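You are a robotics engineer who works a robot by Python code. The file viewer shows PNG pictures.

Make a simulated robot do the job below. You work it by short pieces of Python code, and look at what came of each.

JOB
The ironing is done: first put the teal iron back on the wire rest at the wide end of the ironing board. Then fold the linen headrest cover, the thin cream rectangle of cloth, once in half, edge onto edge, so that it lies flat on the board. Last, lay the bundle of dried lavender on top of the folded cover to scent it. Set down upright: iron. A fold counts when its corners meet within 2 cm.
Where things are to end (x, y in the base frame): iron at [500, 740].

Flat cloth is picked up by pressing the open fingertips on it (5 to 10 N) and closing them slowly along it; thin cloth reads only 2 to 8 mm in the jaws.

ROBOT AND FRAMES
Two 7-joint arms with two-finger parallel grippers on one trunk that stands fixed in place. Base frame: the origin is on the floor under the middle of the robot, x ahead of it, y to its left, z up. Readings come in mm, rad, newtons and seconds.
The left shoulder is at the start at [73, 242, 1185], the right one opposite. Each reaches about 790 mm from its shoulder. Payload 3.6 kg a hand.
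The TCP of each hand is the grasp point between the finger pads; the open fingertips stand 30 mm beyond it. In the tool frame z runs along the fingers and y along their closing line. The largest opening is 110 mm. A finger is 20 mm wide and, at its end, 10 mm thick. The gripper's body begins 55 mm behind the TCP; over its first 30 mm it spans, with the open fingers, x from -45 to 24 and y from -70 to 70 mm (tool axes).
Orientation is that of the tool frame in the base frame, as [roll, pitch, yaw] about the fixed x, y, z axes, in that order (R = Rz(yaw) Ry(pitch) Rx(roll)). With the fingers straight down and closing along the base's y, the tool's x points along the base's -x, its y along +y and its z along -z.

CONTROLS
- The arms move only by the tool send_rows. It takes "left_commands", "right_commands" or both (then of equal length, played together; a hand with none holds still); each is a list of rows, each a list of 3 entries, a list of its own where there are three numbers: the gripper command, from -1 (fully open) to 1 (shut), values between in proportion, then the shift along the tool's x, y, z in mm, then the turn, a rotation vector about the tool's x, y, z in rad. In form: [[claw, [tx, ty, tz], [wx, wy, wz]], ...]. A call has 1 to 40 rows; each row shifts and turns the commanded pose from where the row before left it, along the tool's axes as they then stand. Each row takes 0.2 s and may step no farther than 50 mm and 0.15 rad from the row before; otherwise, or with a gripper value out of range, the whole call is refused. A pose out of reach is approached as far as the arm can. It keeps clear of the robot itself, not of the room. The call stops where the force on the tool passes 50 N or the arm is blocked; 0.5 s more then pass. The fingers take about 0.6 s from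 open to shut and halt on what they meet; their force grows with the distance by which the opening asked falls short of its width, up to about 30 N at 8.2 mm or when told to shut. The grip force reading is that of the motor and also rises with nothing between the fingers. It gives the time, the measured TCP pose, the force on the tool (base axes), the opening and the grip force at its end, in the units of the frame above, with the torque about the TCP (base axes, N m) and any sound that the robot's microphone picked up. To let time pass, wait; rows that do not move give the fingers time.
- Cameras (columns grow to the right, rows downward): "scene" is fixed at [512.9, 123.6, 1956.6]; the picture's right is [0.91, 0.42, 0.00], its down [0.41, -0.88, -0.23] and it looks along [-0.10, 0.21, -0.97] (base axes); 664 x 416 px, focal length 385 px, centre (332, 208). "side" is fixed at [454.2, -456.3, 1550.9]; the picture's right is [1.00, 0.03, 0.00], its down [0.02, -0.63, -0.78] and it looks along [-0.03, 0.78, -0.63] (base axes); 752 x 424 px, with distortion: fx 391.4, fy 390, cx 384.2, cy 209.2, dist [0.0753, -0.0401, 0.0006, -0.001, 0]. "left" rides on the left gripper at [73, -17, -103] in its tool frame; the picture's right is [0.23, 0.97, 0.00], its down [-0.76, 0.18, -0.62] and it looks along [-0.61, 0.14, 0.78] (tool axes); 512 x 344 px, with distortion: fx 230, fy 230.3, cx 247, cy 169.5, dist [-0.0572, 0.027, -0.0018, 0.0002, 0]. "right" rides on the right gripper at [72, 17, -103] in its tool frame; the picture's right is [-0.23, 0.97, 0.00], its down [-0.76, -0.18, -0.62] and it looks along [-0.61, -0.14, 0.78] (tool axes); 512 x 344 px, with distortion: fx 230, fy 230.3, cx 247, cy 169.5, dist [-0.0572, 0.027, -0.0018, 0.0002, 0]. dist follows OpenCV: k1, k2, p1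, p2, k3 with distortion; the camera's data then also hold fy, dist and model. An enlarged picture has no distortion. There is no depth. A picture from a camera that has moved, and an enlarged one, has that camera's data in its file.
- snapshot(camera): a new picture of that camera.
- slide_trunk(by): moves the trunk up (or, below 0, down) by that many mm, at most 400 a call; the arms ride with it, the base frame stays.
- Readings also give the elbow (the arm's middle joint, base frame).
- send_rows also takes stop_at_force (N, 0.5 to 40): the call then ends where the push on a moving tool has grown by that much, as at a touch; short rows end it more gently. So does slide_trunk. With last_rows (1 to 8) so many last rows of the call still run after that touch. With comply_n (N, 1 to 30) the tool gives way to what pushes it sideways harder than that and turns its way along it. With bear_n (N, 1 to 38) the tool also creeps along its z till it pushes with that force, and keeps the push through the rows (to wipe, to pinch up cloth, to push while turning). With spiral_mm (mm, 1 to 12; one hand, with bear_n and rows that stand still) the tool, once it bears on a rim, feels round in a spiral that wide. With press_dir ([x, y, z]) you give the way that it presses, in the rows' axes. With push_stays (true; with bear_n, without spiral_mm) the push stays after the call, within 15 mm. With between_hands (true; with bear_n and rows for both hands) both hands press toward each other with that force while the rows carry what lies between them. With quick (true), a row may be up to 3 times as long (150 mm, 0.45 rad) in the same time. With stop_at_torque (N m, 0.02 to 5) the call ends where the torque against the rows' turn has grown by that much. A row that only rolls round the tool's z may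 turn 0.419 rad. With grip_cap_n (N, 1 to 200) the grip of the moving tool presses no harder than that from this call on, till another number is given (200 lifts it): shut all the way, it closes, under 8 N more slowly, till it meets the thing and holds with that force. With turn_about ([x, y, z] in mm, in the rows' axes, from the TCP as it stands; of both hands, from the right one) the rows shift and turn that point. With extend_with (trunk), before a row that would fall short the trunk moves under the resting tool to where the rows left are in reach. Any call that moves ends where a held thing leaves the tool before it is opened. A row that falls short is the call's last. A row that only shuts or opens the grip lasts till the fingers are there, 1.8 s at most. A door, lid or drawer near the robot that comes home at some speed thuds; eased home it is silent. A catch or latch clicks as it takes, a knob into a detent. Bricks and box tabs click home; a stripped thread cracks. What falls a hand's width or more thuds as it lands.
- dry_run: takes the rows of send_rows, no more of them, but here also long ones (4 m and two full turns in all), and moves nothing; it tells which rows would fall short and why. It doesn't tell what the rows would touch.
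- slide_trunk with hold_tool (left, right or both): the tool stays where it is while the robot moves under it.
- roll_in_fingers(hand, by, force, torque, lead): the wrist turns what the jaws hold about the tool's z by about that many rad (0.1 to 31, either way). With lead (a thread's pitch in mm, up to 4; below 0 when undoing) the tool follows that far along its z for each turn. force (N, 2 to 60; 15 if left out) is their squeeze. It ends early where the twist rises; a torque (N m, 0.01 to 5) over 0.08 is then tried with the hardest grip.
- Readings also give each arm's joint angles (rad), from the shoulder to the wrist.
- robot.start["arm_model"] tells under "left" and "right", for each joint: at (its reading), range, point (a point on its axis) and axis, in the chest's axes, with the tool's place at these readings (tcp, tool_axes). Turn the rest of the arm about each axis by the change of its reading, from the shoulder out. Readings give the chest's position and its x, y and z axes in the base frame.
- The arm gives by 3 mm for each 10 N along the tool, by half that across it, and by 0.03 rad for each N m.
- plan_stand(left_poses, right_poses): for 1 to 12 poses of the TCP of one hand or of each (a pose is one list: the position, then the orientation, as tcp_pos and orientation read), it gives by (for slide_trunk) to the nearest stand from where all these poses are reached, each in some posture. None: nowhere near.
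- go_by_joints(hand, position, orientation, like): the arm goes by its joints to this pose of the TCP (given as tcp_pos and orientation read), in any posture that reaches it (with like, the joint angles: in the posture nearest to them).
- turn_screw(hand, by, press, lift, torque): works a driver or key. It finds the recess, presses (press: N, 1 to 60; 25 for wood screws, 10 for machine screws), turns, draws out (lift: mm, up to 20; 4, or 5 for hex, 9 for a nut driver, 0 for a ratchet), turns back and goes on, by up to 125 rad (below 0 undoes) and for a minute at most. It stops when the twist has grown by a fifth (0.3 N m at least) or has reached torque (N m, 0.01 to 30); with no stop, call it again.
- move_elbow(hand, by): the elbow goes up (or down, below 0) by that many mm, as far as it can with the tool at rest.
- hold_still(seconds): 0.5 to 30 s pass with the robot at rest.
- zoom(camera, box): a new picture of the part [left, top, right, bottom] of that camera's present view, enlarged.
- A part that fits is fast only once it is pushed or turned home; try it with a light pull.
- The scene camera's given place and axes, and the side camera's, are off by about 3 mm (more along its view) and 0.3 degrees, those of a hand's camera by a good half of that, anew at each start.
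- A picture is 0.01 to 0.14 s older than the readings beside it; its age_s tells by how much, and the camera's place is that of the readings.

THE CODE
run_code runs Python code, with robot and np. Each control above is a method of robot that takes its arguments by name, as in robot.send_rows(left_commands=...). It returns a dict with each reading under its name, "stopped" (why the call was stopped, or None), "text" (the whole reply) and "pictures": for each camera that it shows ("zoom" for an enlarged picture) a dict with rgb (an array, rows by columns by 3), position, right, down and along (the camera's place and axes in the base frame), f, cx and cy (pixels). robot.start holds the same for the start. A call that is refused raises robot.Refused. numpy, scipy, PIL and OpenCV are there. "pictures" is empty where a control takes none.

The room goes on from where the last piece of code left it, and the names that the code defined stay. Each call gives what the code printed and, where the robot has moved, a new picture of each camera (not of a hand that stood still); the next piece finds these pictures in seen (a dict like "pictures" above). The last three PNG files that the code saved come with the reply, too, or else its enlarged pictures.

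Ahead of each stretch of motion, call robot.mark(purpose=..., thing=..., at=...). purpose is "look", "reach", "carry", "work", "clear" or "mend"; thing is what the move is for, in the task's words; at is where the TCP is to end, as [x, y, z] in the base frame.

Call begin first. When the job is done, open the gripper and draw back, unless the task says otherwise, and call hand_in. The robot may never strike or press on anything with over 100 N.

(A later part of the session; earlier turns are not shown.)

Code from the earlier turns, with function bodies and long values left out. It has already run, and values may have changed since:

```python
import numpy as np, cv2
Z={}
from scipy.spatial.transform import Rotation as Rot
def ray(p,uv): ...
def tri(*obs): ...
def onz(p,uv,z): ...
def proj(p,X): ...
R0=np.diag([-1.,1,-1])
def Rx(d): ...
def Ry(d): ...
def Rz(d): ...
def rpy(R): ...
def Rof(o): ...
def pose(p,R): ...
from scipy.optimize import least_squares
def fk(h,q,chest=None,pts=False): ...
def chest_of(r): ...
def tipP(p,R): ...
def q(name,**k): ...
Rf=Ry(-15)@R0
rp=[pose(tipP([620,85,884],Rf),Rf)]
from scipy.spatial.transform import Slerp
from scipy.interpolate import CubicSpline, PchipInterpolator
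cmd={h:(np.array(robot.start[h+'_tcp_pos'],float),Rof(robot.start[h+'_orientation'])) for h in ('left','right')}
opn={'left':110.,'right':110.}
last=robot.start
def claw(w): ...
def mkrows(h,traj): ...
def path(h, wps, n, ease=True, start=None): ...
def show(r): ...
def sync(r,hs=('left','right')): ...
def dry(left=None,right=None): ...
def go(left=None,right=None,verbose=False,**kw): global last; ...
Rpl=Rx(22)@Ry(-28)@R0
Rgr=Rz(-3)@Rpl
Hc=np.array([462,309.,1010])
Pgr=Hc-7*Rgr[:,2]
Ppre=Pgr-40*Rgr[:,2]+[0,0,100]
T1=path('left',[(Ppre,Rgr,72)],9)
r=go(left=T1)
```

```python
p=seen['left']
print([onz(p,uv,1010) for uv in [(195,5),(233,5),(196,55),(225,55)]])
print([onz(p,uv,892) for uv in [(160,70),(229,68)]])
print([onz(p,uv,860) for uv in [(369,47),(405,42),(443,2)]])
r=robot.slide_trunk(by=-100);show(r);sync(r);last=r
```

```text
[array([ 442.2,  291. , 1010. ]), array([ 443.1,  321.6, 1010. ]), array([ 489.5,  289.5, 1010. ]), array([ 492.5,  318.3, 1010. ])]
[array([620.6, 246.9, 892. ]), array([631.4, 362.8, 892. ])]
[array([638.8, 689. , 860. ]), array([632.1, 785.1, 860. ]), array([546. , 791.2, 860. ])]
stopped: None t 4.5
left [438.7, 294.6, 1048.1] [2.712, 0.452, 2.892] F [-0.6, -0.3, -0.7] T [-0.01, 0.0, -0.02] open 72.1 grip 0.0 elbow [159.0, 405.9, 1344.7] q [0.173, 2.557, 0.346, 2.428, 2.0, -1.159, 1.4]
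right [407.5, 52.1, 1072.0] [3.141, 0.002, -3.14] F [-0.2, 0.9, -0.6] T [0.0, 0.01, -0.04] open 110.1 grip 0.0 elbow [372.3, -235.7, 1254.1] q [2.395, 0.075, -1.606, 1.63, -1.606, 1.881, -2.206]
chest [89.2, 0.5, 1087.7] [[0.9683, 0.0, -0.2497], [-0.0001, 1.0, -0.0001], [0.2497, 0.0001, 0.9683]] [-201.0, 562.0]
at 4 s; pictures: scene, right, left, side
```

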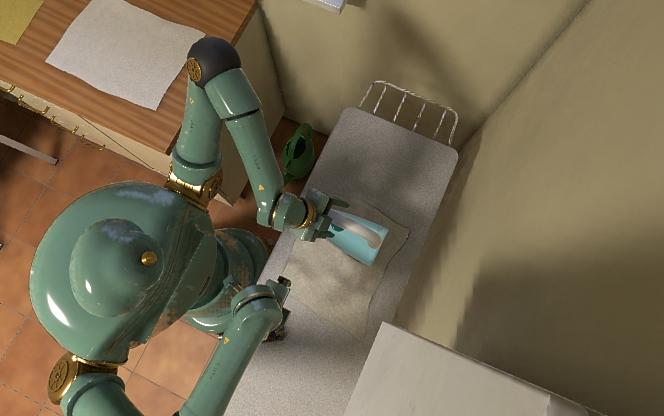

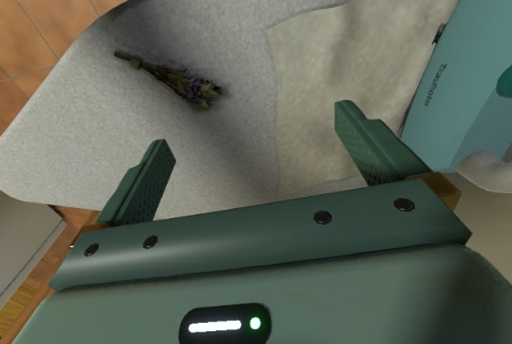

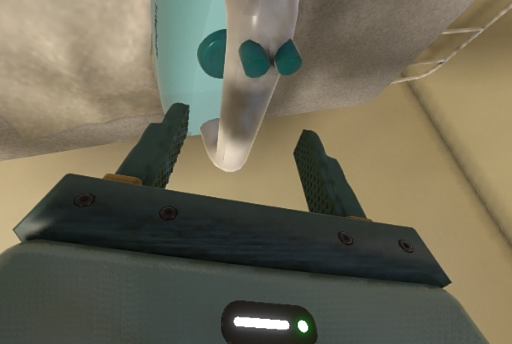

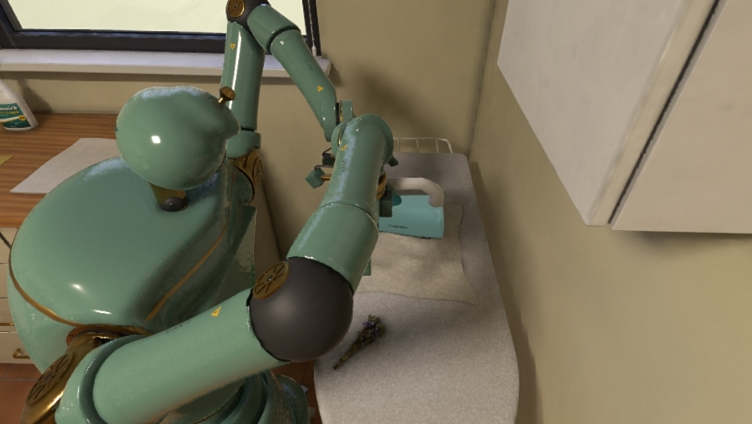

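```python
pa=p; p=seen['left']
for z in (1005,1010,1015):
    print(z,[ (onz(p,a,z)+onz(p,b,z))/2 for a,b in [((222,85),(275,92)),((219,125),(259,130))]],[ (onz(pa,a,z)+onz(pa,b,z))/2 for a,b in [((195,5),(233,5)),((196,55),(225,55))]])
print('buttons',tri((p,(255,62)),(Z['s_iron'],(221,145)),(Z['l_iron'],(104,207))),tri((p,(289,63)),(Z['s_iron'],(232,125)),(Z['l_iron'],(144,214))))
Hc=np.array([462,306.5,1010]);Pgr=Hc-7*Rgr[:,2]
Hp=np.array([526,740,989.]);Ppl=Hp-7*Rpl[:,2]
T2=path('left',[(Pgr,Rgr,60)],4)
T3=path('left',[(Pgr+[0,3,45],Rgr,0)],4,start=T2[-1])
T4=path('left',[(Pgr+[15,120,55],Rgr,0),(Ppl+[-5,-40,62],Rpl,0),(Ppl+[0,0,35],Rpl,0)],20,start=T3[-1])
T5=path('left',[(Ppl+[0,0,-6],Rpl,0)],4,start=T4[-1])
dry(left=T2+T3+T4+T5)
```

```text
1005 [array([ 434.4,  307. , 1005. ]), array([ 479. ,  306.4, 1005. ])] [array([ 445.9,  307.5, 1005. ]), array([ 495.6,  305. , 1005. ])]
1010 [array([ 428.2,  304.6, 1010. ]), array([ 470.3,  303.9, 1010. ])] [array([ 442.6,  306.3, 1010. ]), array([ 491. ,  303.9, 1010. ])]
1015 [array([ 422.1,  302.1, 1015. ]), array([ 461.7,  301.5, 1015. ])] [array([ 439.3,  305.2, 1015. ]), array([ 486.4,  302.8, 1015. ])]
buttons (array([ 394.2,  299.5, 1024.5]), array([2.7, 2.6, 0.7])) (array([ 395.8,  316.8, 1023.1]), array([3.4, 2.9, 1.1]))
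every row is in reach
at 4 s; pictures: scene, side
```

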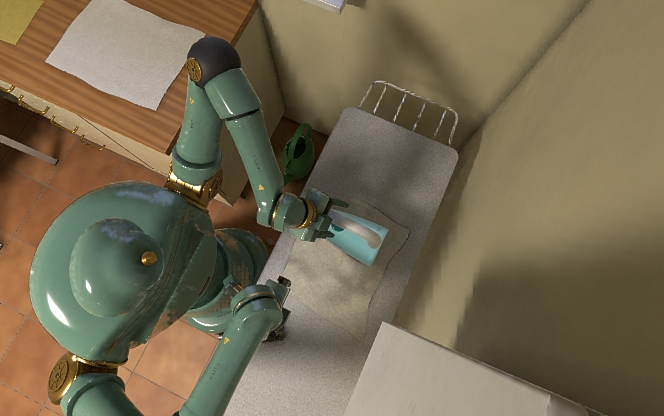

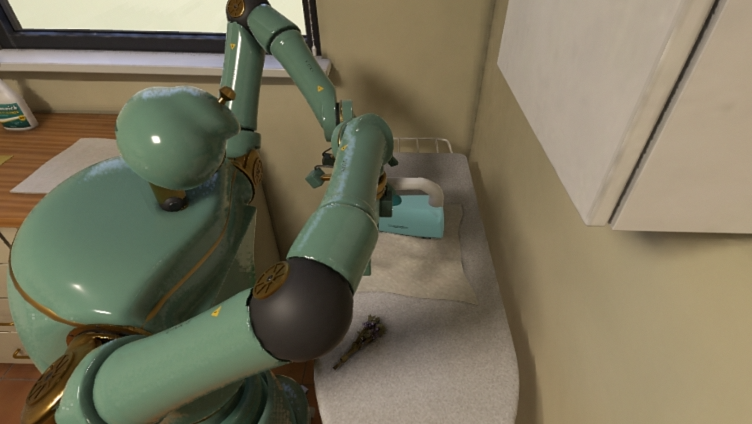

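```python
Hc=np.array([462,306.5,1007]);Pgr=Hc-7*Rgr[:,2]
T2=path('left',[(Pgr,Rgr,58)],4)
r=go(left=T2+[(Pgr,Rgr,40),(Pgr,Rgr,0),(Pgr,Rgr,0)])
```

```text
stopped: None t 6.6
left [457.9, 305.3, 1012.6] [2.715, 0.451, 2.898] F [-0.4, 0.3, 1.0] T [-0.02, -0.07, 0.23] open 29.5 grip 30.2 elbow [206.0, 440.9, 1304.7] q [-0.035, 2.403, 0.429, 2.409, 1.845, -1.314, 1.541]
right [408.9, 52.3, 1071.1] [3.141, 0.0, -3.14] F [0.4, -0.1, -0.1] T [0.0, 0.05, 0.0] open 110.1 grip 0.0 elbow [374.5, -236.6, 1251.2] q [2.395, 0.075, -1.606, 1.628, -1.606, 1.883, -2.208]
chest [89.3, 0.1, 1087.6] [[0.968, 0.0, -0.2509], [-0.0001, 1.0, -0.0001], [0.2509, 0.0001, 0.968]] [-201.0, 562.0]
at 7 s; pictures: scene, left, side
```

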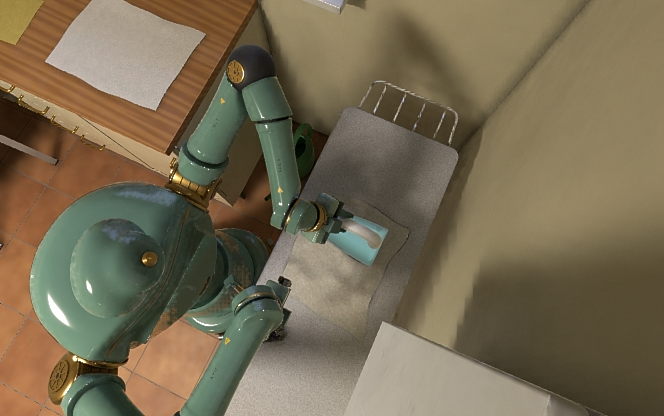

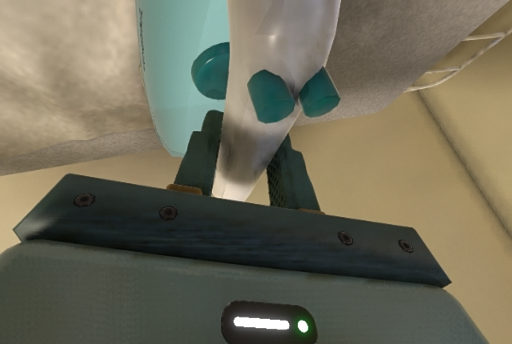

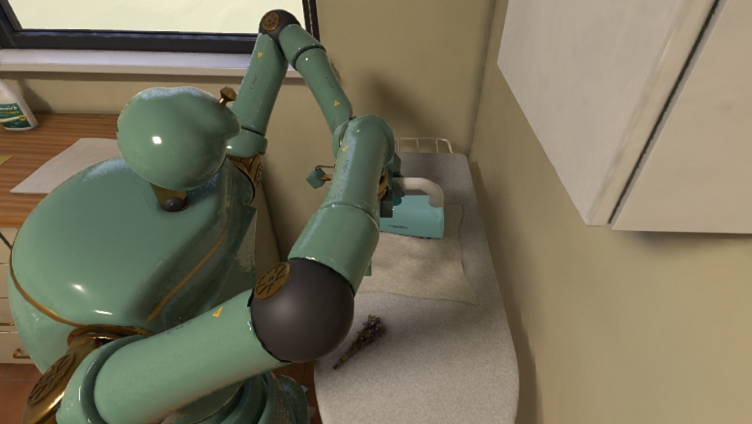

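```python
G0=seen['left']
Hp=np.array([526,740,986.]);Ppl=Hp-7*Rpl[:,2]
robot.mark(purpose='carry',thing='teal iron',at=[float(x) for x in Ppl])
T3=path('left',[(Pgr+[0,2,42],Rgr,0)],5)
r=go(left=T3)
```

```text
stopped: None t 8.8
left [458.1, 305.5, 1054.7] [2.714, 0.448, 2.892] F [-0.2, -0.5, -12.6] T [-0.01, -0.13, -0.06] open 29.5 grip 30.3 elbow [180.4, 450.4, 1306.0] q [0.044, 2.358, 0.499, 2.351, 2.019, -1.424, 1.435]
right [407.8, 51.7, 1071.2] [3.141, -0.002, -3.14] F [0.4, 0.7, 0.4] T [0.0, -0.02, -0.02] open 110.1 grip 0.1 elbow [374.5, -236.6, 1251.2] q [2.395, 0.075, -1.606, 1.628, -1.606, 1.883, -2.208]
chest [91.5, -0.0, 1087.2] [[0.9679, -0.0002, -0.2513], [0.0, 1.0, -0.0007], [0.2513, 0.0007, 0.9679]] [-201.0, 562.0]
at 9 s; pictures: scene, left, side
```

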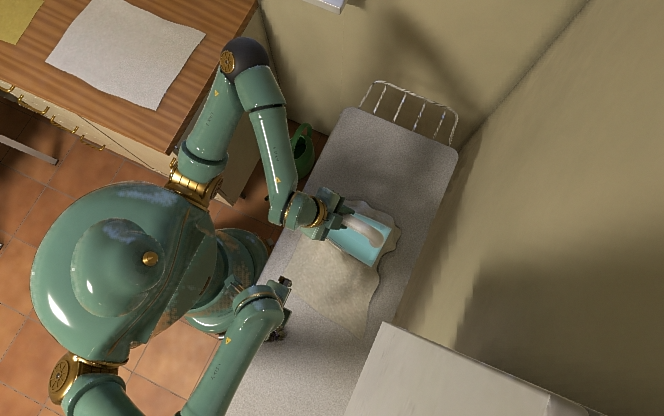

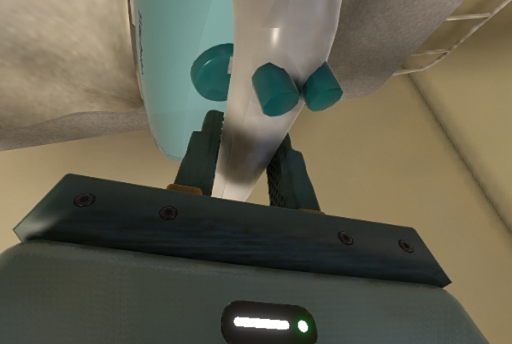

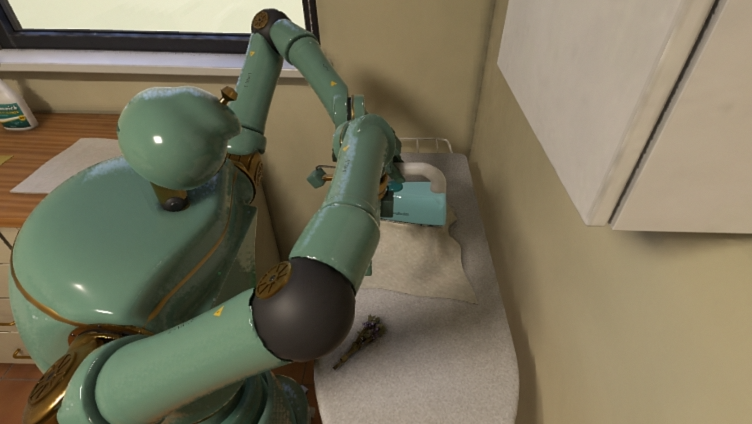

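```python
a=robot.zoom(camera='side',box=[350,160,500,310])
b=robot.zoom(camera='scene',box=[270,170,430,345])
c=robot.zoom(camera='right',box=[230,0,512,220])
```

```text
at 9 s; pictures: 090_zoom.png, 091_zoom.png, 092_zoom.png
```

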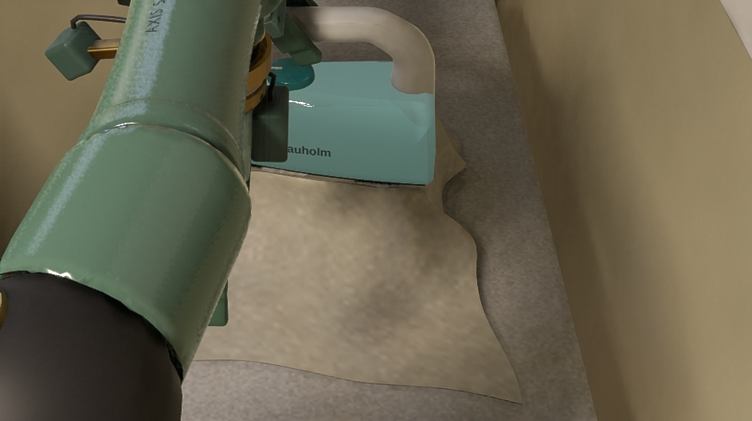

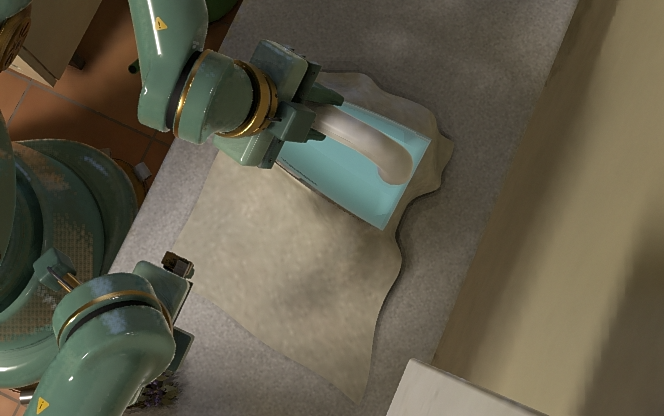

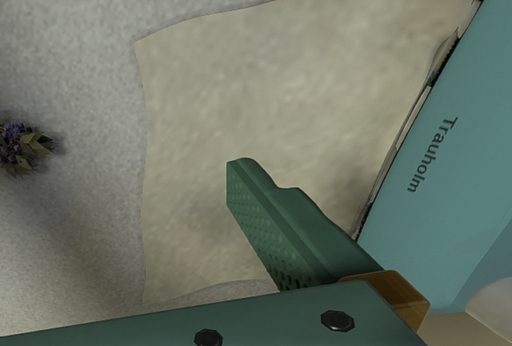

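```python
a=robot.zoom(camera='side',box=[385,195,465,250])
c=robot.zoom(camera='right',box=[410,0,512,150])
d=robot.zoom(camera='left',box=[60,0,260,170])
```

```text
at 9 s; pictures: 093_zoom.png, 094_zoom.png, 095_zoom.png
```

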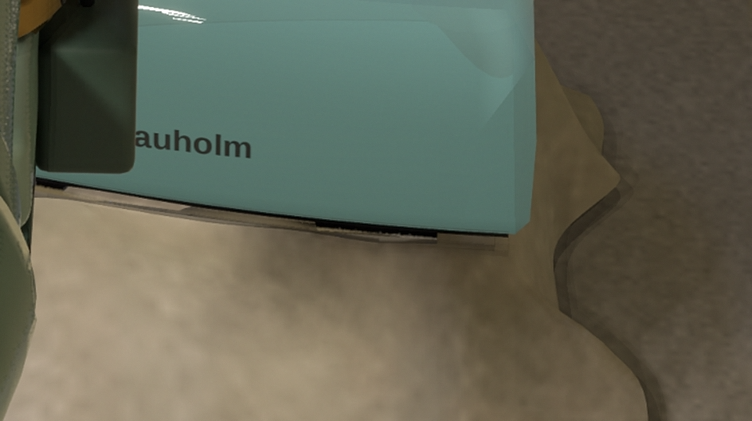

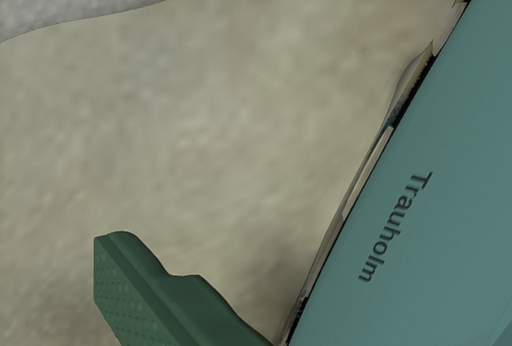

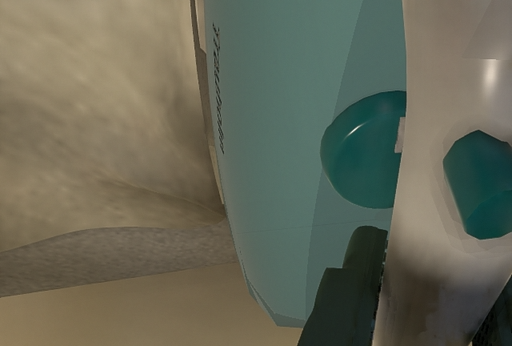

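```python
sync(last,('right',))
Rpin=Rz(90)@R0
Ppin=np.array([485,135,914.])
TR=path('right',[(np.array([470,118,985.]),Rz(70)@R0,110),(Ppin+[0,0,16],Rpin,110)],17)
dry(right=TR+path('right',[(Ppin+[0,0,-5],Rpin,110)],3,start=TR[-1]))
print(max(np.linalg.norm(x[2]) for x in mkrows('right',TR)))
```

```text
right hand would fall short: row 9, 10, 11, 12, 13, 14, 15, 16, 17 (row 9: joint 7 at its end (1 is at the shoulder); short by 15.0 mm and 0.14 rad; another posture of the arm reaches the last pose; with extend_with the robot looks for a place from which the rows are in reach)
0.13024897831692522
at 9 s; pictures: scene, side
```

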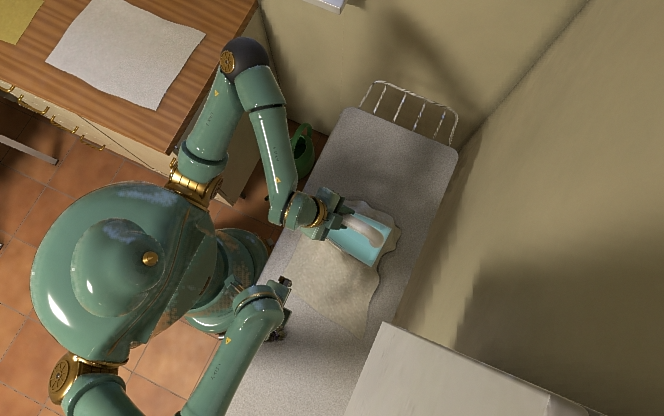

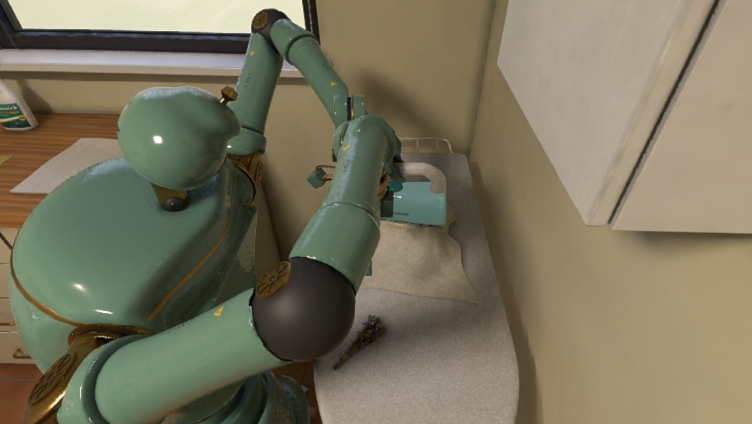

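```python
Rpin=Rz(-90)@R0
Ppin=np.array([488,118,914.])
TR=path('right',[(np.array([470,104,985.]),Rz(-66)@R0,110),(Ppin+[0,0,16],Rpin,110)],16)
dry(right=TR+path('right',[(Ppin+[0,0,-5],Rpin,110)],3,start=TR[-1]))
print(max(np.linalg.norm(x[2]) for x in mkrows('right',TR)))
```

```text
every row is in reach
0.13409277164879627
at 9 s; pictures: scene, side
```

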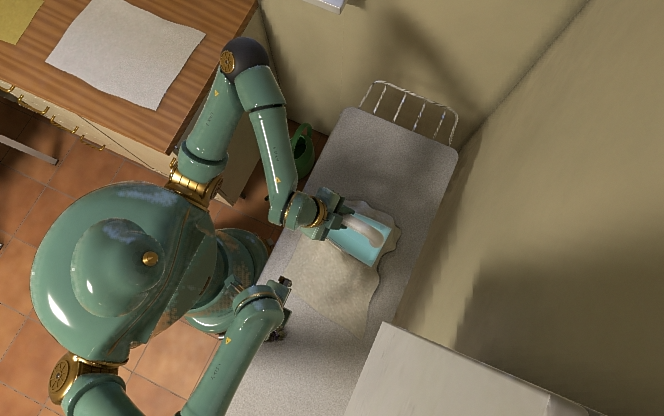

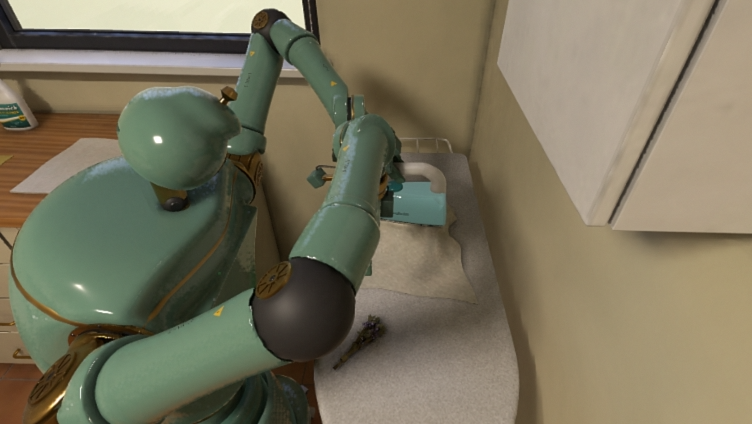

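```python
robot.mark(purpose='mend',thing='linen headrest cover (hold it down, it clings to the iron)',at=[float(x) for x in Ppin])
r=go(right=TR)
r=go(right=path('right',[(Ppin+[0,0,-10],Rpin,110)],9,ease=False),stop_at_force=4)
```

```text
stopped: None t 12.5
left [458.1, 305.5, 1054.6] [2.711, 0.45, 2.893] F [0.1, -0.2, -12.2] T [0.0, -0.07, -0.03] open 29.5 grip 30.2 elbow [180.4, 450.4, 1306.0] q [0.044, 2.358, 0.499, 2.351, 2.019, -1.424, 1.435]
right [489.3, 117.3, 928.7] [3.139, 0.002, 1.572] F [-0.6, 0.9, -0.4] T [-0.02, 0.01, -0.01] open 110.1 grip 0.0 elbow [404.8, -156.4, 1154.5] q [2.079, -0.178, -1.778, 1.243, -1.77, 1.703, -0.721]
chest [91.5, -0.0, 1087.2] [[0.9679, -0.0002, -0.2513], [0.0, 1.0, -0.0007], [0.2513, 0.0007, 0.9679]] [-201.0, 562.0]
stopped: stopped in row 9 (right hand): the force on the tool changed by as much as was asked; the commanded pose now lies on the row's line, as far along as the tool got t 14.7
left [457.9, 305.4, 1054.6] [2.712, 0.447, 2.892] F [0.4, -0.6, -13.1] T [0.0, -0.08, -0.02] open 29.5 grip 30.2 elbow [180.4, 450.4, 1306.0] q [0.044, 2.358, 0.499, 2.351, 2.019, -1.424, 1.435]
right [489.1, 118.4, 910.8] [3.141, 0.002, 1.57] F [0.8, 0.3, 1.2] T [0.01, 0.08, 0.01] open 110.1 grip 0.1 elbow [404.3, -156.9, 1141.7] q [2.046, -0.188, -1.796, 1.234, -1.782, 1.677, -0.709]
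chest [91.3, -0.0, 1087.1] [[0.9679, -0.0002, -0.2512], [0.0, 1.0, -0.0006], [0.2512, 0.0006, 0.9679]] [-201.0, 562.0]
at 15 s; pictures: scene, right, side
```

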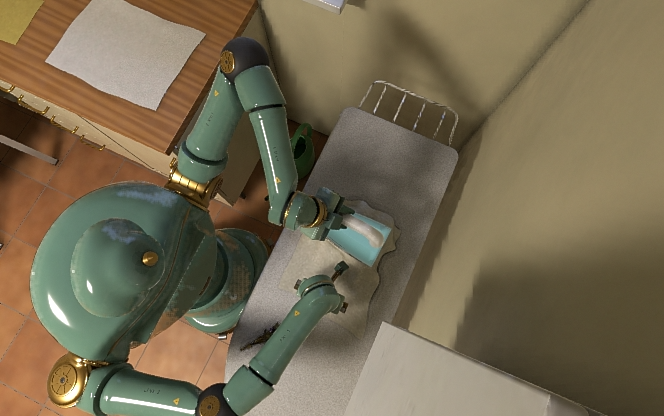

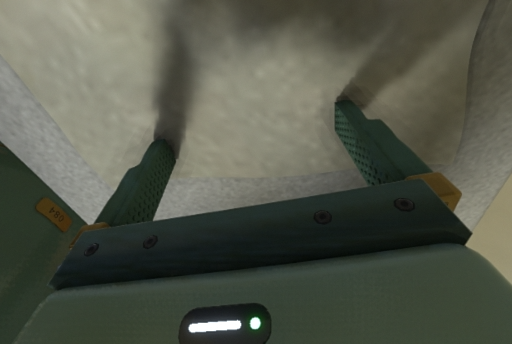

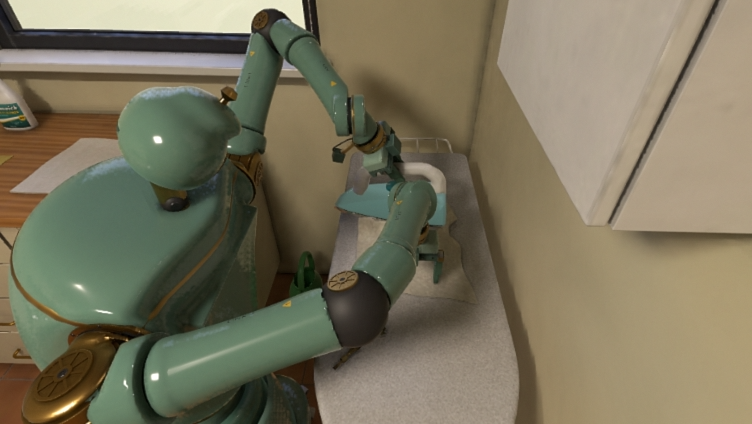

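```python
pr,Rr=cmd['right']
r=go(right=[(pr,Rr,110)]*4,bear_n=10,push_stays=True)
robot.mark(purpose='mend',thing='teal iron (draw it off the clinging cloth)',at=[462.,366.,1054.])
pl=cmd['left'][0]
r=go(left=path('left',[(pl+[3,55,-2],Rgr,0)],11,ease=False),stop_at_force=6)
```

```text
stopped: None t 15.7
left [457.8, 305.5, 1054.5] [2.713, 0.45, 2.892] F [0.9, -1.0, -12.0] T [0.03, -0.09, -0.01] open 29.5 grip 30.0 elbow [181.4, 452.0, 1303.5] q [0.042, 2.358, 0.499, 2.351, 2.019, -1.424, 1.435]
right [489.1, 118.3, 910.5] [-3.139, 0.0, 1.57] F [1.8, 0.1, 10.4] T [-0.04, 0.08, -0.02] open 110.1 grip 0.1 elbow [405.0, -156.0, 1142.4] q [2.044, -0.187, -1.796, 1.234, -1.782, 1.676, -0.707]
chest [91.1, -0.0, 1087.3] [[0.968, -0.0001, -0.2509], [0.0, 1.0, -0.0006], [0.2509, 0.0006, 0.968]] [-201.0, 562.0]
stopped: stopped in row 9 (left hand): the force on the tool changed by as much as was asked; the commanded pose now lies on the row's line, as far along as the tool got t 18.0
left [459.5, 339.6, 1053.4] [2.709, 0.448, 2.891] F [-0.1, -2.0, -13.1] T [0.13, -0.04, 0.07] open 29.4 grip 29.8 elbow [163.0, 476.0, 1284.0] q [0.103, 2.257, 0.41, 2.339, 1.981, -1.456, 1.347]
right [489.8, 119.2, 910.3] [-3.14, -0.003, 1.569] F [-0.8, 1.4, 10.3] T [0.0, 0.04, -0.03] open 110.1 grip 0.0 elbow [407.5, -155.3, 1141.5] q [2.042, -0.187, -1.794, 1.234, -1.78, 1.674, -0.705]
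chest [92.1, 0.6, 1087.7] [[0.9681, 0.0, -0.2507], [-0.0003, 1.0, -0.0008], [0.2507, 0.0009, 0.9681]] [-201.0, 562.0]
at 18 s; pictures: scene, left, side
```

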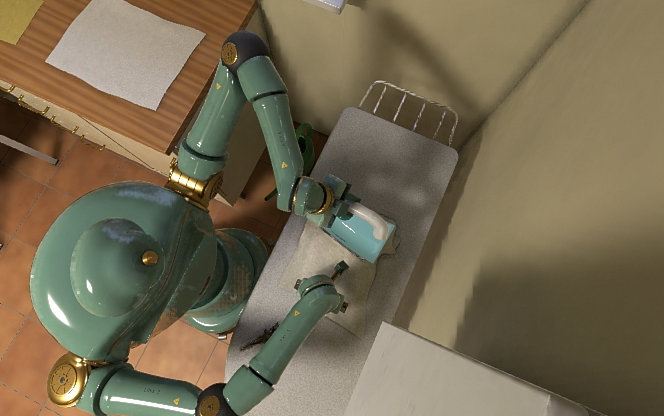

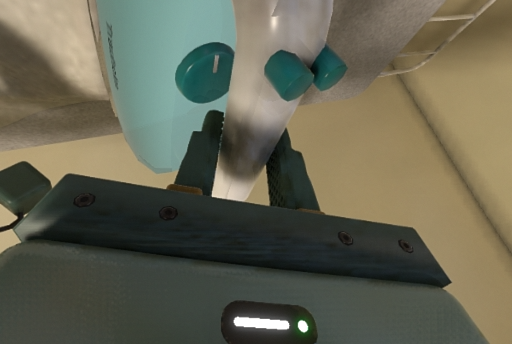

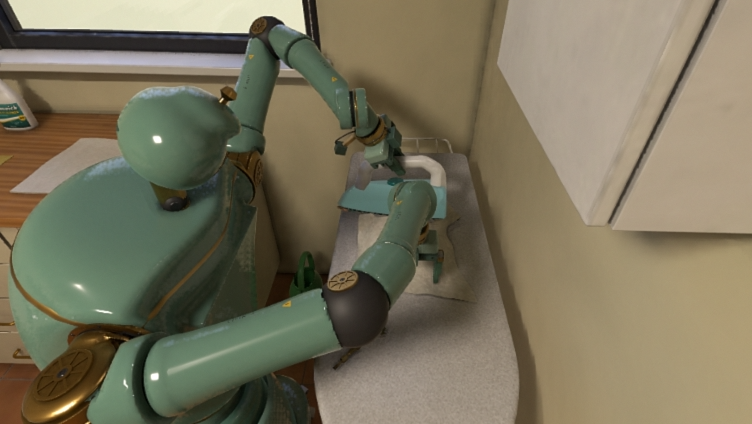

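```python
G1=seen['left']
a=robot.zoom(camera='side',box=[330,160,490,310])
b=robot.zoom(camera='scene',box=[280,175,420,345])
d=robot.zoom(camera='left',box=[0,0,260,180])
```

```text
at 18 s; pictures: 106_zoom.png, 107_zoom.png, 108_zoom.png
```

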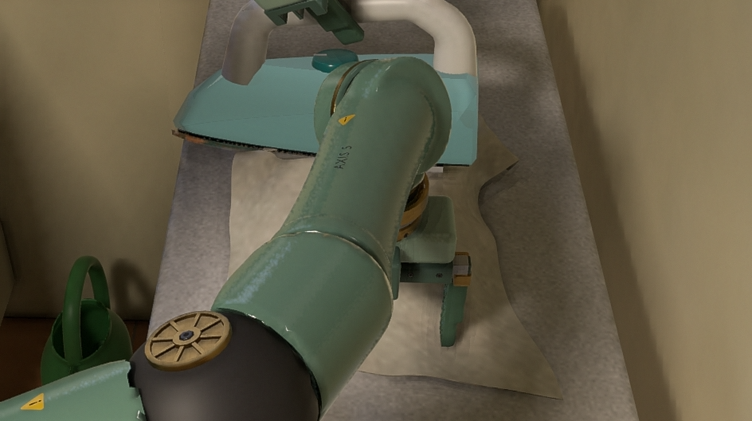

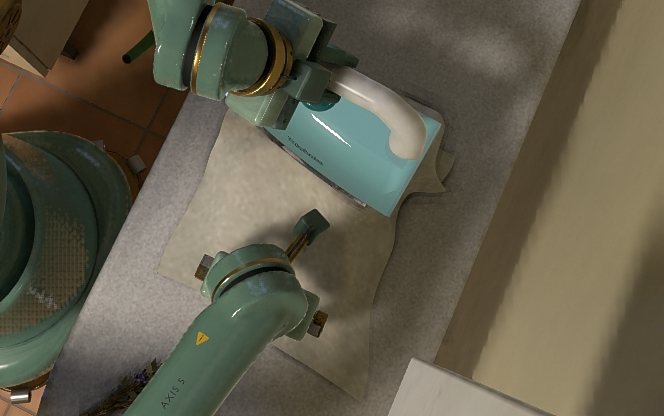

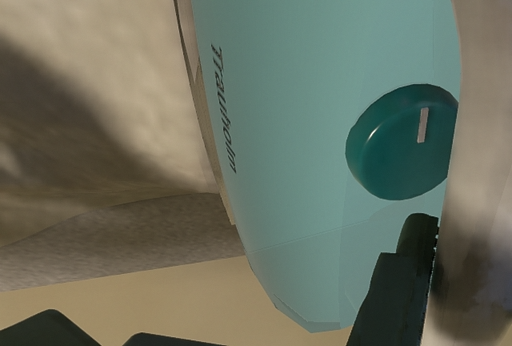

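```python
a=robot.zoom(camera='side',box=[332,185,402,235])
b=robot.zoom(camera='side',box=[415,190,485,240])
c=robot.zoom(camera='scene',box=[330,205,420,280])
```

```text
at 18 s; pictures: 109_zoom.png, 110_zoom.png, 111_zoom.png
```

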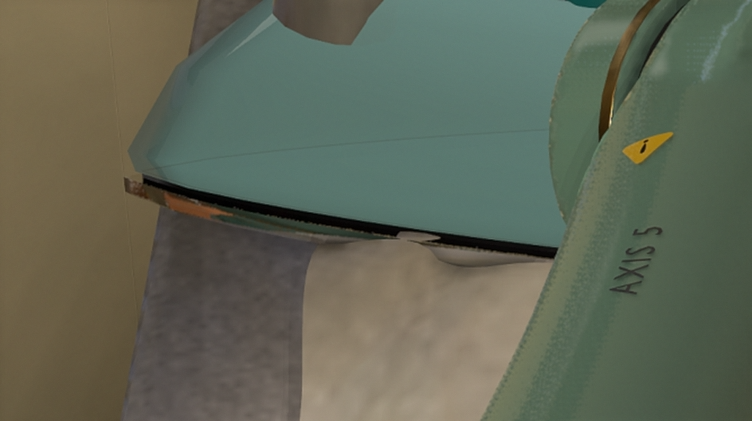

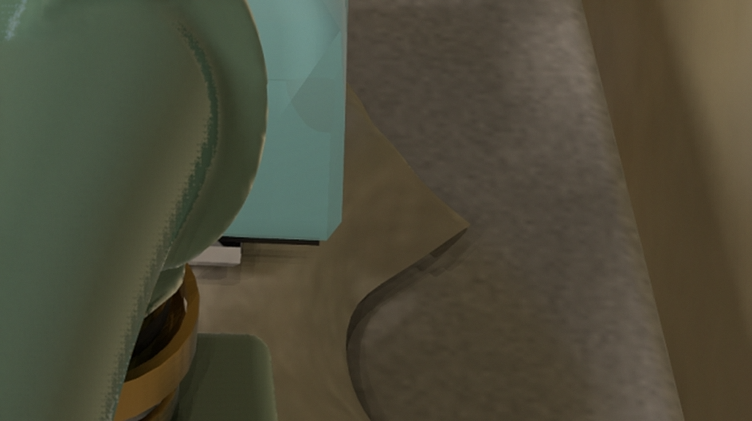

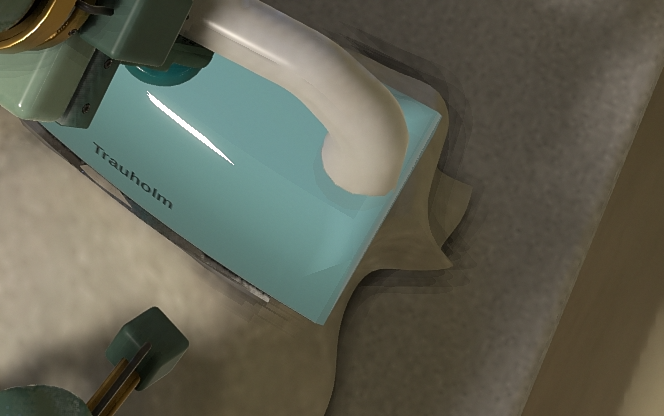

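```python
pr,Rr=cmd['right']
r=go(right=[(pr,Rr,110)]*4,bear_n=20,push_stays=True)
pl=cmd['left'][0]
robot.mark(purpose='mend',thing='teal iron (peel it off the clinging cloth)',at=[float(x) for x in pl+[2,50,6]])
r=go(left=path('left',[(pl+[2,50,6],Rgr,0)],12,ease=False),stop_at_force=12)
```

```text
stopped: None t 19.1
left [459.1, 338.7, 1053.9] [2.712, 0.451, 2.894] F [0.2, -2.0, -13.4] T [0.07, -0.06, 0.07] open 29.4 grip 30.2 elbow [163.0, 476.0, 1284.0] q [0.105, 2.253, 0.407, 2.34, 1.979, -1.457, 1.346]
right [489.7, 119.2, 910.2] [-3.14, -0.003, 1.569] F [0.0, 1.1, 20.7] T [-0.09, 0.15, -0.03] open 110.1 grip 0.1 elbow [403.4, -156.1, 1144.0] q [2.042, -0.19, -1.796, 1.229, -1.78, 1.674, -0.709]
chest [89.8, 1.5, 1086.9] [[0.9683, -0.0001, -0.2499], [0.0001, 1.0, -0.0004], [0.2499, 0.0004, 0.9683]] [-201.0, 562.0]
stopped: stopped in row 7 (left hand): the force on the tool changed by as much as was asked; the commanded pose now lies on the row's line, as far along as the tool got t 21.0
left [459.3, 356.1, 1053.5] [2.718, 0.448, 2.902] F [0.9, -6.6, -15.3] T [0.04, -0.08, 0.04] open 29.4 grip 30.1 elbow [155.1, 488.0, 1270.7] q [0.143, 2.203, 0.36, 2.323, 1.972, -1.471, 1.293]
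right [489.3, 120.7, 910.3] [-3.141, -0.009, 1.57] F [1.6, 6.2, 19.9] T [0.11, 0.19, -0.14] open 109.6 grip 0.1 elbow [407.0, -157.3, 1140.8] q [2.04, -0.187, -1.792, 1.234, -1.78, 1.669, -0.7]
chest [90.2, 1.8, 1086.9] [[0.9682, 0.0002, -0.2503], [-0.0003, 1.0, -0.0005], [0.2503, 0.0006, 0.9682]] [-201.0, 562.0]
at 21 s; pictures: scene, left, side
```

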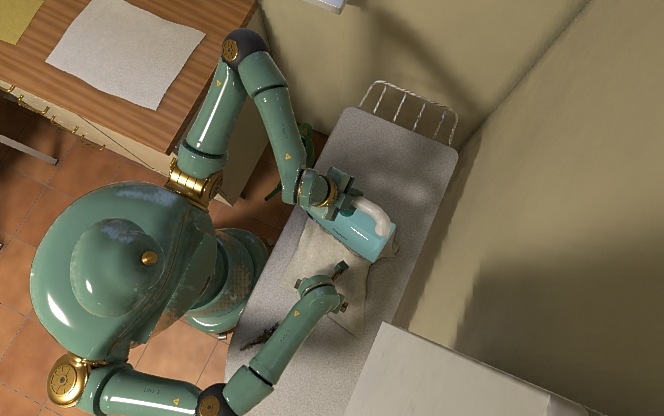

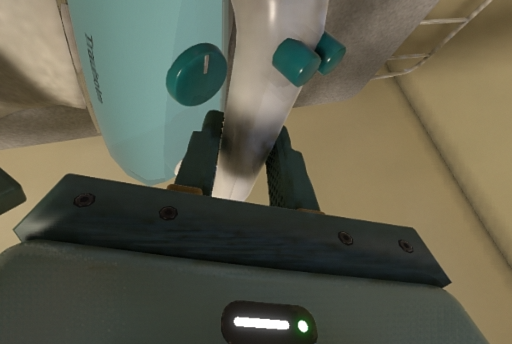

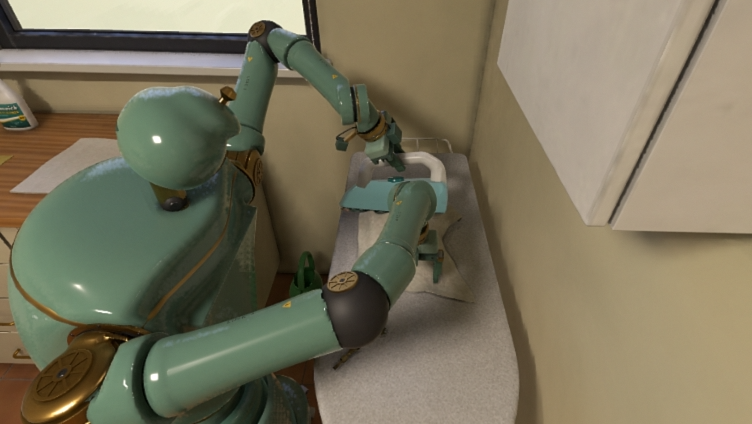

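```python
G2=seen['left']
a=robot.zoom(camera='side',box=[332,175,472,260])
b=robot.zoom(camera='scene',box=[280,175,420,345])
d=robot.zoom(camera='left',box=[0,0,360,200])
print('text T',tri((Z['d_iron'],(314,289)),(Z['r_iron'],(285,89))),'text m',tri((Z['d_iron'],(386,297)),(Z['r_iron'],(265,154))))
print({k:v for k,v in d['pictures']['zoom'].items() if k!='rgb'})
```

```text
text T (array([441.8, 259.5, 919.1]), array([1.1, 1.1])) text m (array([487.3, 251.4, 920.7]), array([0.8, 0.8]))
{'position': array([ 345. ,  325.4, 1099.6]), 'right': array([-0.2,  1. ,  0.3]), 'down': array([ 0.4, -0.2,  0.9]), 'along': array([ 0.9,  0.2, -0.3]), 'f': 317.7, 'cx': 351.7, 'cy': 256.1, 'age_s': 0.022}
at 21 s; pictures: 115_zoom.png, 116_zoom.png, 117_zoom.png
```

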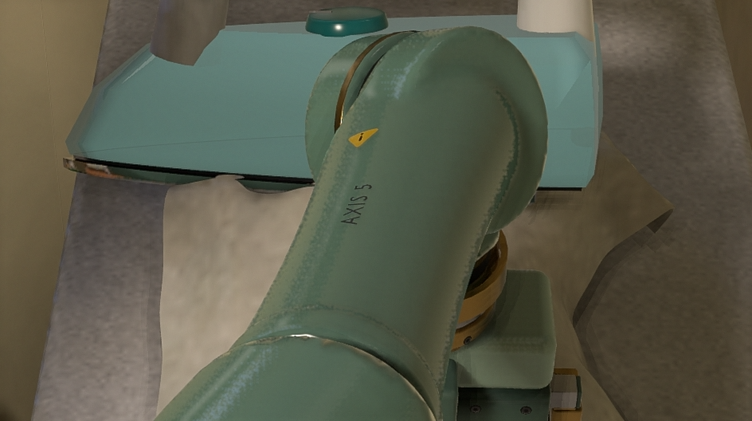

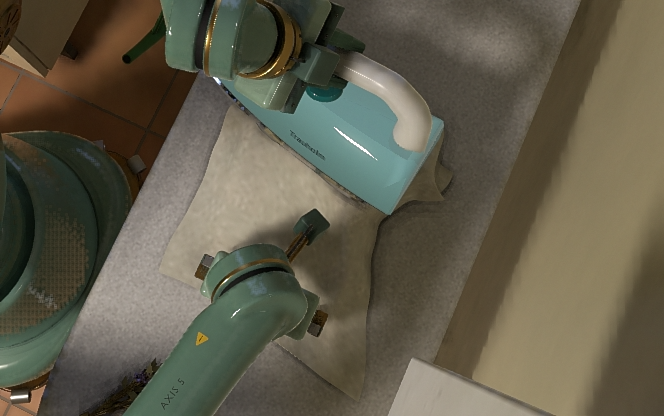

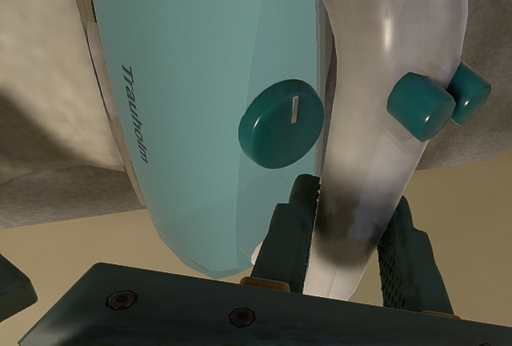

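```python
IM={'T':(441.8,259.5,919.1),'m':(487.3,251.4,920.7),'b1':(394,300.5,1025.5),'b2':(395,318,1024),'dial':(451,307,964),'nose':(295.6,315.6,888.3),'heel':(572.4,247.7,892.5)}
H0=np.array([462,306.5,1007.])
def fit_iron(obs,x0):
    def res(x):
        R=Rot.from_rotvec(x[3:]).as_matrix();o=[]
        for p,k,uv in obs:
            X=x[:3]+R@(np.array(IM[k])-H0);c,dd=ray(p,uv);o+=list(np.cross(X-c,dd))
        return np.array(o)
    s=least_squares(res,x0);print('handle',s.x[:3],'rot deg',np.degrees(Rot.from_rotvec(s.x[3:]).as_euler('xyz')),'res',np.linalg.norm(res(s.x).reshape(-1,3),axis=1))
    return s.x[:3],Rot.from_rotvec(s.x[3:]).as_matrix()
pa,pb,pd=[x['pictures']['zoom'] for x in (a,b,d)]
hc,Ri=fit_iron([(pd,'T',(127,68)),(pd,'m',(145,162)),(pd,'dial',(287,122)),(pd,'b1',(436,118)),(pd,'b2',(477,103)),(pa,'nose',(64,160)),(pa,'heel',(586,186)),(pa,'dial',(346,15)),(pb,'T',(291,132)),(pb,'m',(326,158)),(pb,'heel',(388,214))],np.r_[462,358,1045,-0.4,0,0])
pl,Rl=np.array(last['left_tcp_pos']),Rof(last['left_orientation'])
print('handle in tool',Rl.T@(hc-pl))
for k in ('nose','heel'): print(k,hc+Ri@(np.array(IM[k])-H0))
print('far heel',hc+Ri@(np.array([578,355,883])-H0))
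```

```text
handle [ 462.2  357.9 1041.3] rot deg [-19.7  -6.4  -5.8] res [0.3 1.2 4.9 2.2 2.6 2.3 2.3 1.8 1.6 1.9 2.4]
handle in tool [ 3.1 -2.8 12. ]
nose [307.2 342.  908.7]
heel [571.6 252.3 966.1]
far heel [592.  348.6 921.9]
at 21 s; pictures: none, as the robot has not moved
```

```python
r=robot.hold_still(seconds=1.0);show(r)
r=robot.hold_still(seconds=2.0);show(r);last=r
```

```text
stopped: None t 22.2
left [460.7, 355.4, 1054.0] [2.716, 0.448, 2.899] F [1.7, -6.3, -15.5] T [0.08, -0.03, 0.06] open 29.4 grip 29.9 elbow [157.4, 486.4, 1271.3] q [0.145, 2.206, 0.363, 2.323, 1.977, -1.471, 1.293]
right [489.3, 120.7, 910.3] [-3.141, -0.007, 1.57] F [0.9, 5.6, 19.6] T [0.1, 0.15, -0.12] open 109.6 grip 0.1 elbow [407.0, -157.3, 1140.8] q [2.04, -0.188, -1.792, 1.232, -1.78, 1.669, -0.702]
chest [90.2, 1.6, 1086.8] [[0.9682, -0.0001, -0.2503], [0.0, 1.0, -0.0005], [0.2503, 0.0005, 0.9682]] [-201.0, 562.0]
stopped: None t 24.2
left [460.6, 355.4, 1054.0] [2.716, 0.448, 2.899] F [-0.1, -6.6, -16.2] T [0.08, -0.04, 0.05] open 29.4 grip 29.9 elbow [157.4, 486.4, 1271.3] q [0.145, 2.206, 0.363, 2.323, 1.977, -1.471, 1.293]
right [489.2, 120.7, 910.3] [-3.141, -0.007, 1.57] F [0.6, 5.5, 21.5] T [0.11, 0.2, -0.11] open 109.6 grip 0.0 elbow [407.2, -158.0, 1142.8] q [2.04, -0.188, -1.792, 1.232, -1.78, 1.669, -0.702]
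chest [90.2, 1.6, 1086.8] [[0.9682, -0.0001, -0.2503], [0.0, 1.0, -0.0005], [0.2503, 0.0005, 0.9682]] [-201.0, 562.0]
at 24 s; pictures: scene, side
```

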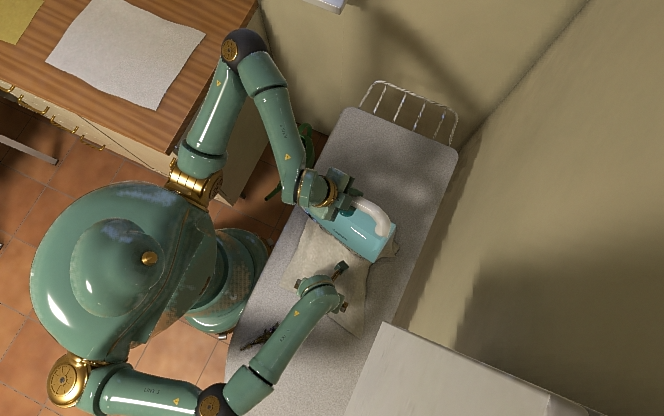

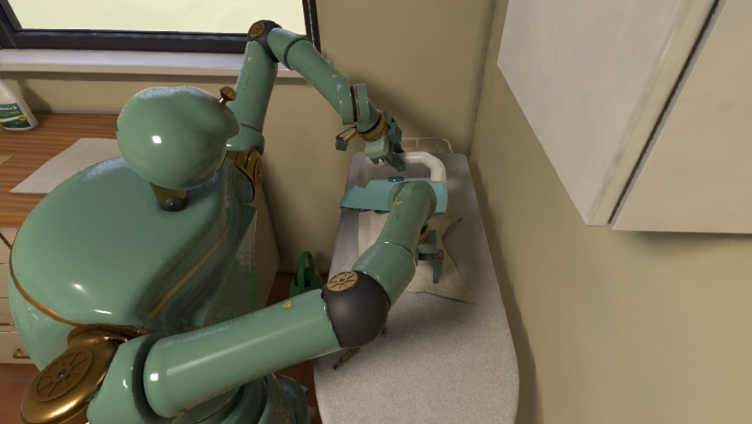

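```python
sync(last)
pr,Rr=cmd['right']
r=go(right=[(pr,Rr,110)]*4,bear_n=28,push_stays=True)
pl,Rl=cmd['left']
robot.mark(purpose='mend',thing='teal iron (peel it off the clinging cloth)',at=[float(x) for x in pl+[0,12,42]])
r=go(left=path('left',[(pl+[0,12,42],Rl,0)],14,ease=False),stop_at_force=16)
```

```text
stopped: None t 25.2
left [460.3, 355.3, 1054.1] [2.716, 0.448, 2.899] F [0.4, -6.5, -15.9] T [0.08, -0.07, 0.06] open 29.4 grip 29.7 elbow [157.4, 486.4, 1271.3] q [0.145, 2.206, 0.361, 2.323, 1.976, -1.471, 1.293]
right [489.1, 120.7, 910.2] [-3.141, -0.007, 1.57] F [1.1, 6.1, 26.8] T [0.02, 0.28, -0.07] open 109.6 grip 0.2 elbow [407.2, -158.0, 1142.8] q [2.04, -0.188, -1.792, 1.23, -1.78, 1.669, -0.703]
chest [89.8, 1.5, 1086.9] [[0.9683, -0.0001, -0.2499], [0.0, 1.0, -0.0003], [0.2499, 0.0003, 0.9683]] [-201.0, 562.0]
stopped: stopped in row 8 (left hand): the force on the tool changed by as much as was asked; the commanded pose now lies on the row's line, as far along as the tool got t 27.3
left [458.6, 355.7, 1067.8] [2.745, 0.449, 2.916] F [0.4, -10.8, -19.5] T [0.01, -0.08, 0.1] open 29.4 grip 29.4 elbow [151.7, 486.3, 1274.0] q [0.176, 2.21, 0.365, 2.293, 2.042, -1.477, 1.251]
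right [488.7, 121.7, 910.4] [-3.14, -0.015, 1.563] F [0.7, 12.2, 28.4] T [0.28, 0.21, -0.23] open 109.1 grip 0.1 elbow [402.0, -154.9, 1139.9] q [2.037, -0.187, -1.789, 1.232, -1.78, 1.662, -0.693]
chest [89.9, 1.8, 1086.9] [[0.9683, 0.0003, -0.2499], [-0.0005, 1.0, -0.0005], [0.2499, 0.0006, 0.9683]] [-201.0, 562.0]
at 27 s; pictures: scene, left, side
```

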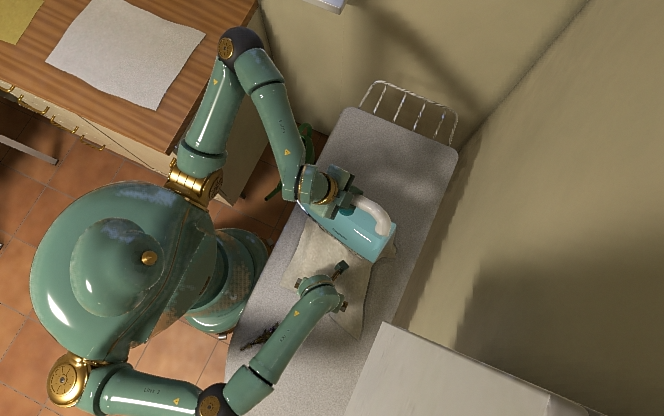

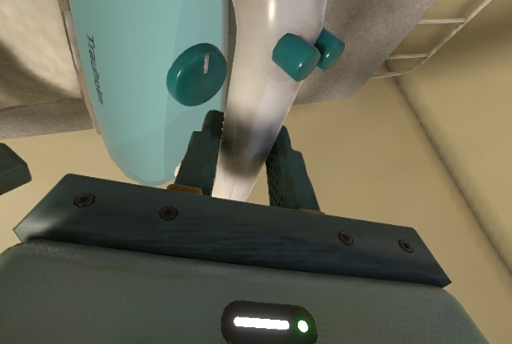

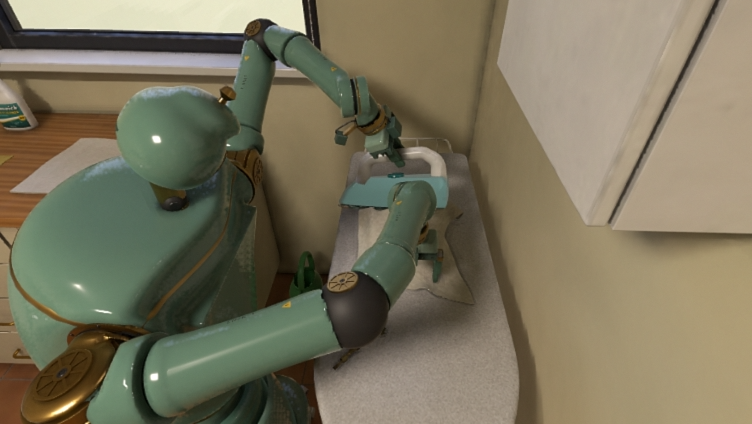

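```python
G3=seen['left']
a=robot.zoom(camera='side',box=[332,175,472,260])
b=robot.zoom(camera='scene',box=[280,175,420,345])
d=robot.zoom(camera='right',box=[0,0,512,260])
```

```text
at 28 s; pictures: 124_zoom.png, 125_zoom.png, 126_zoom.png
```

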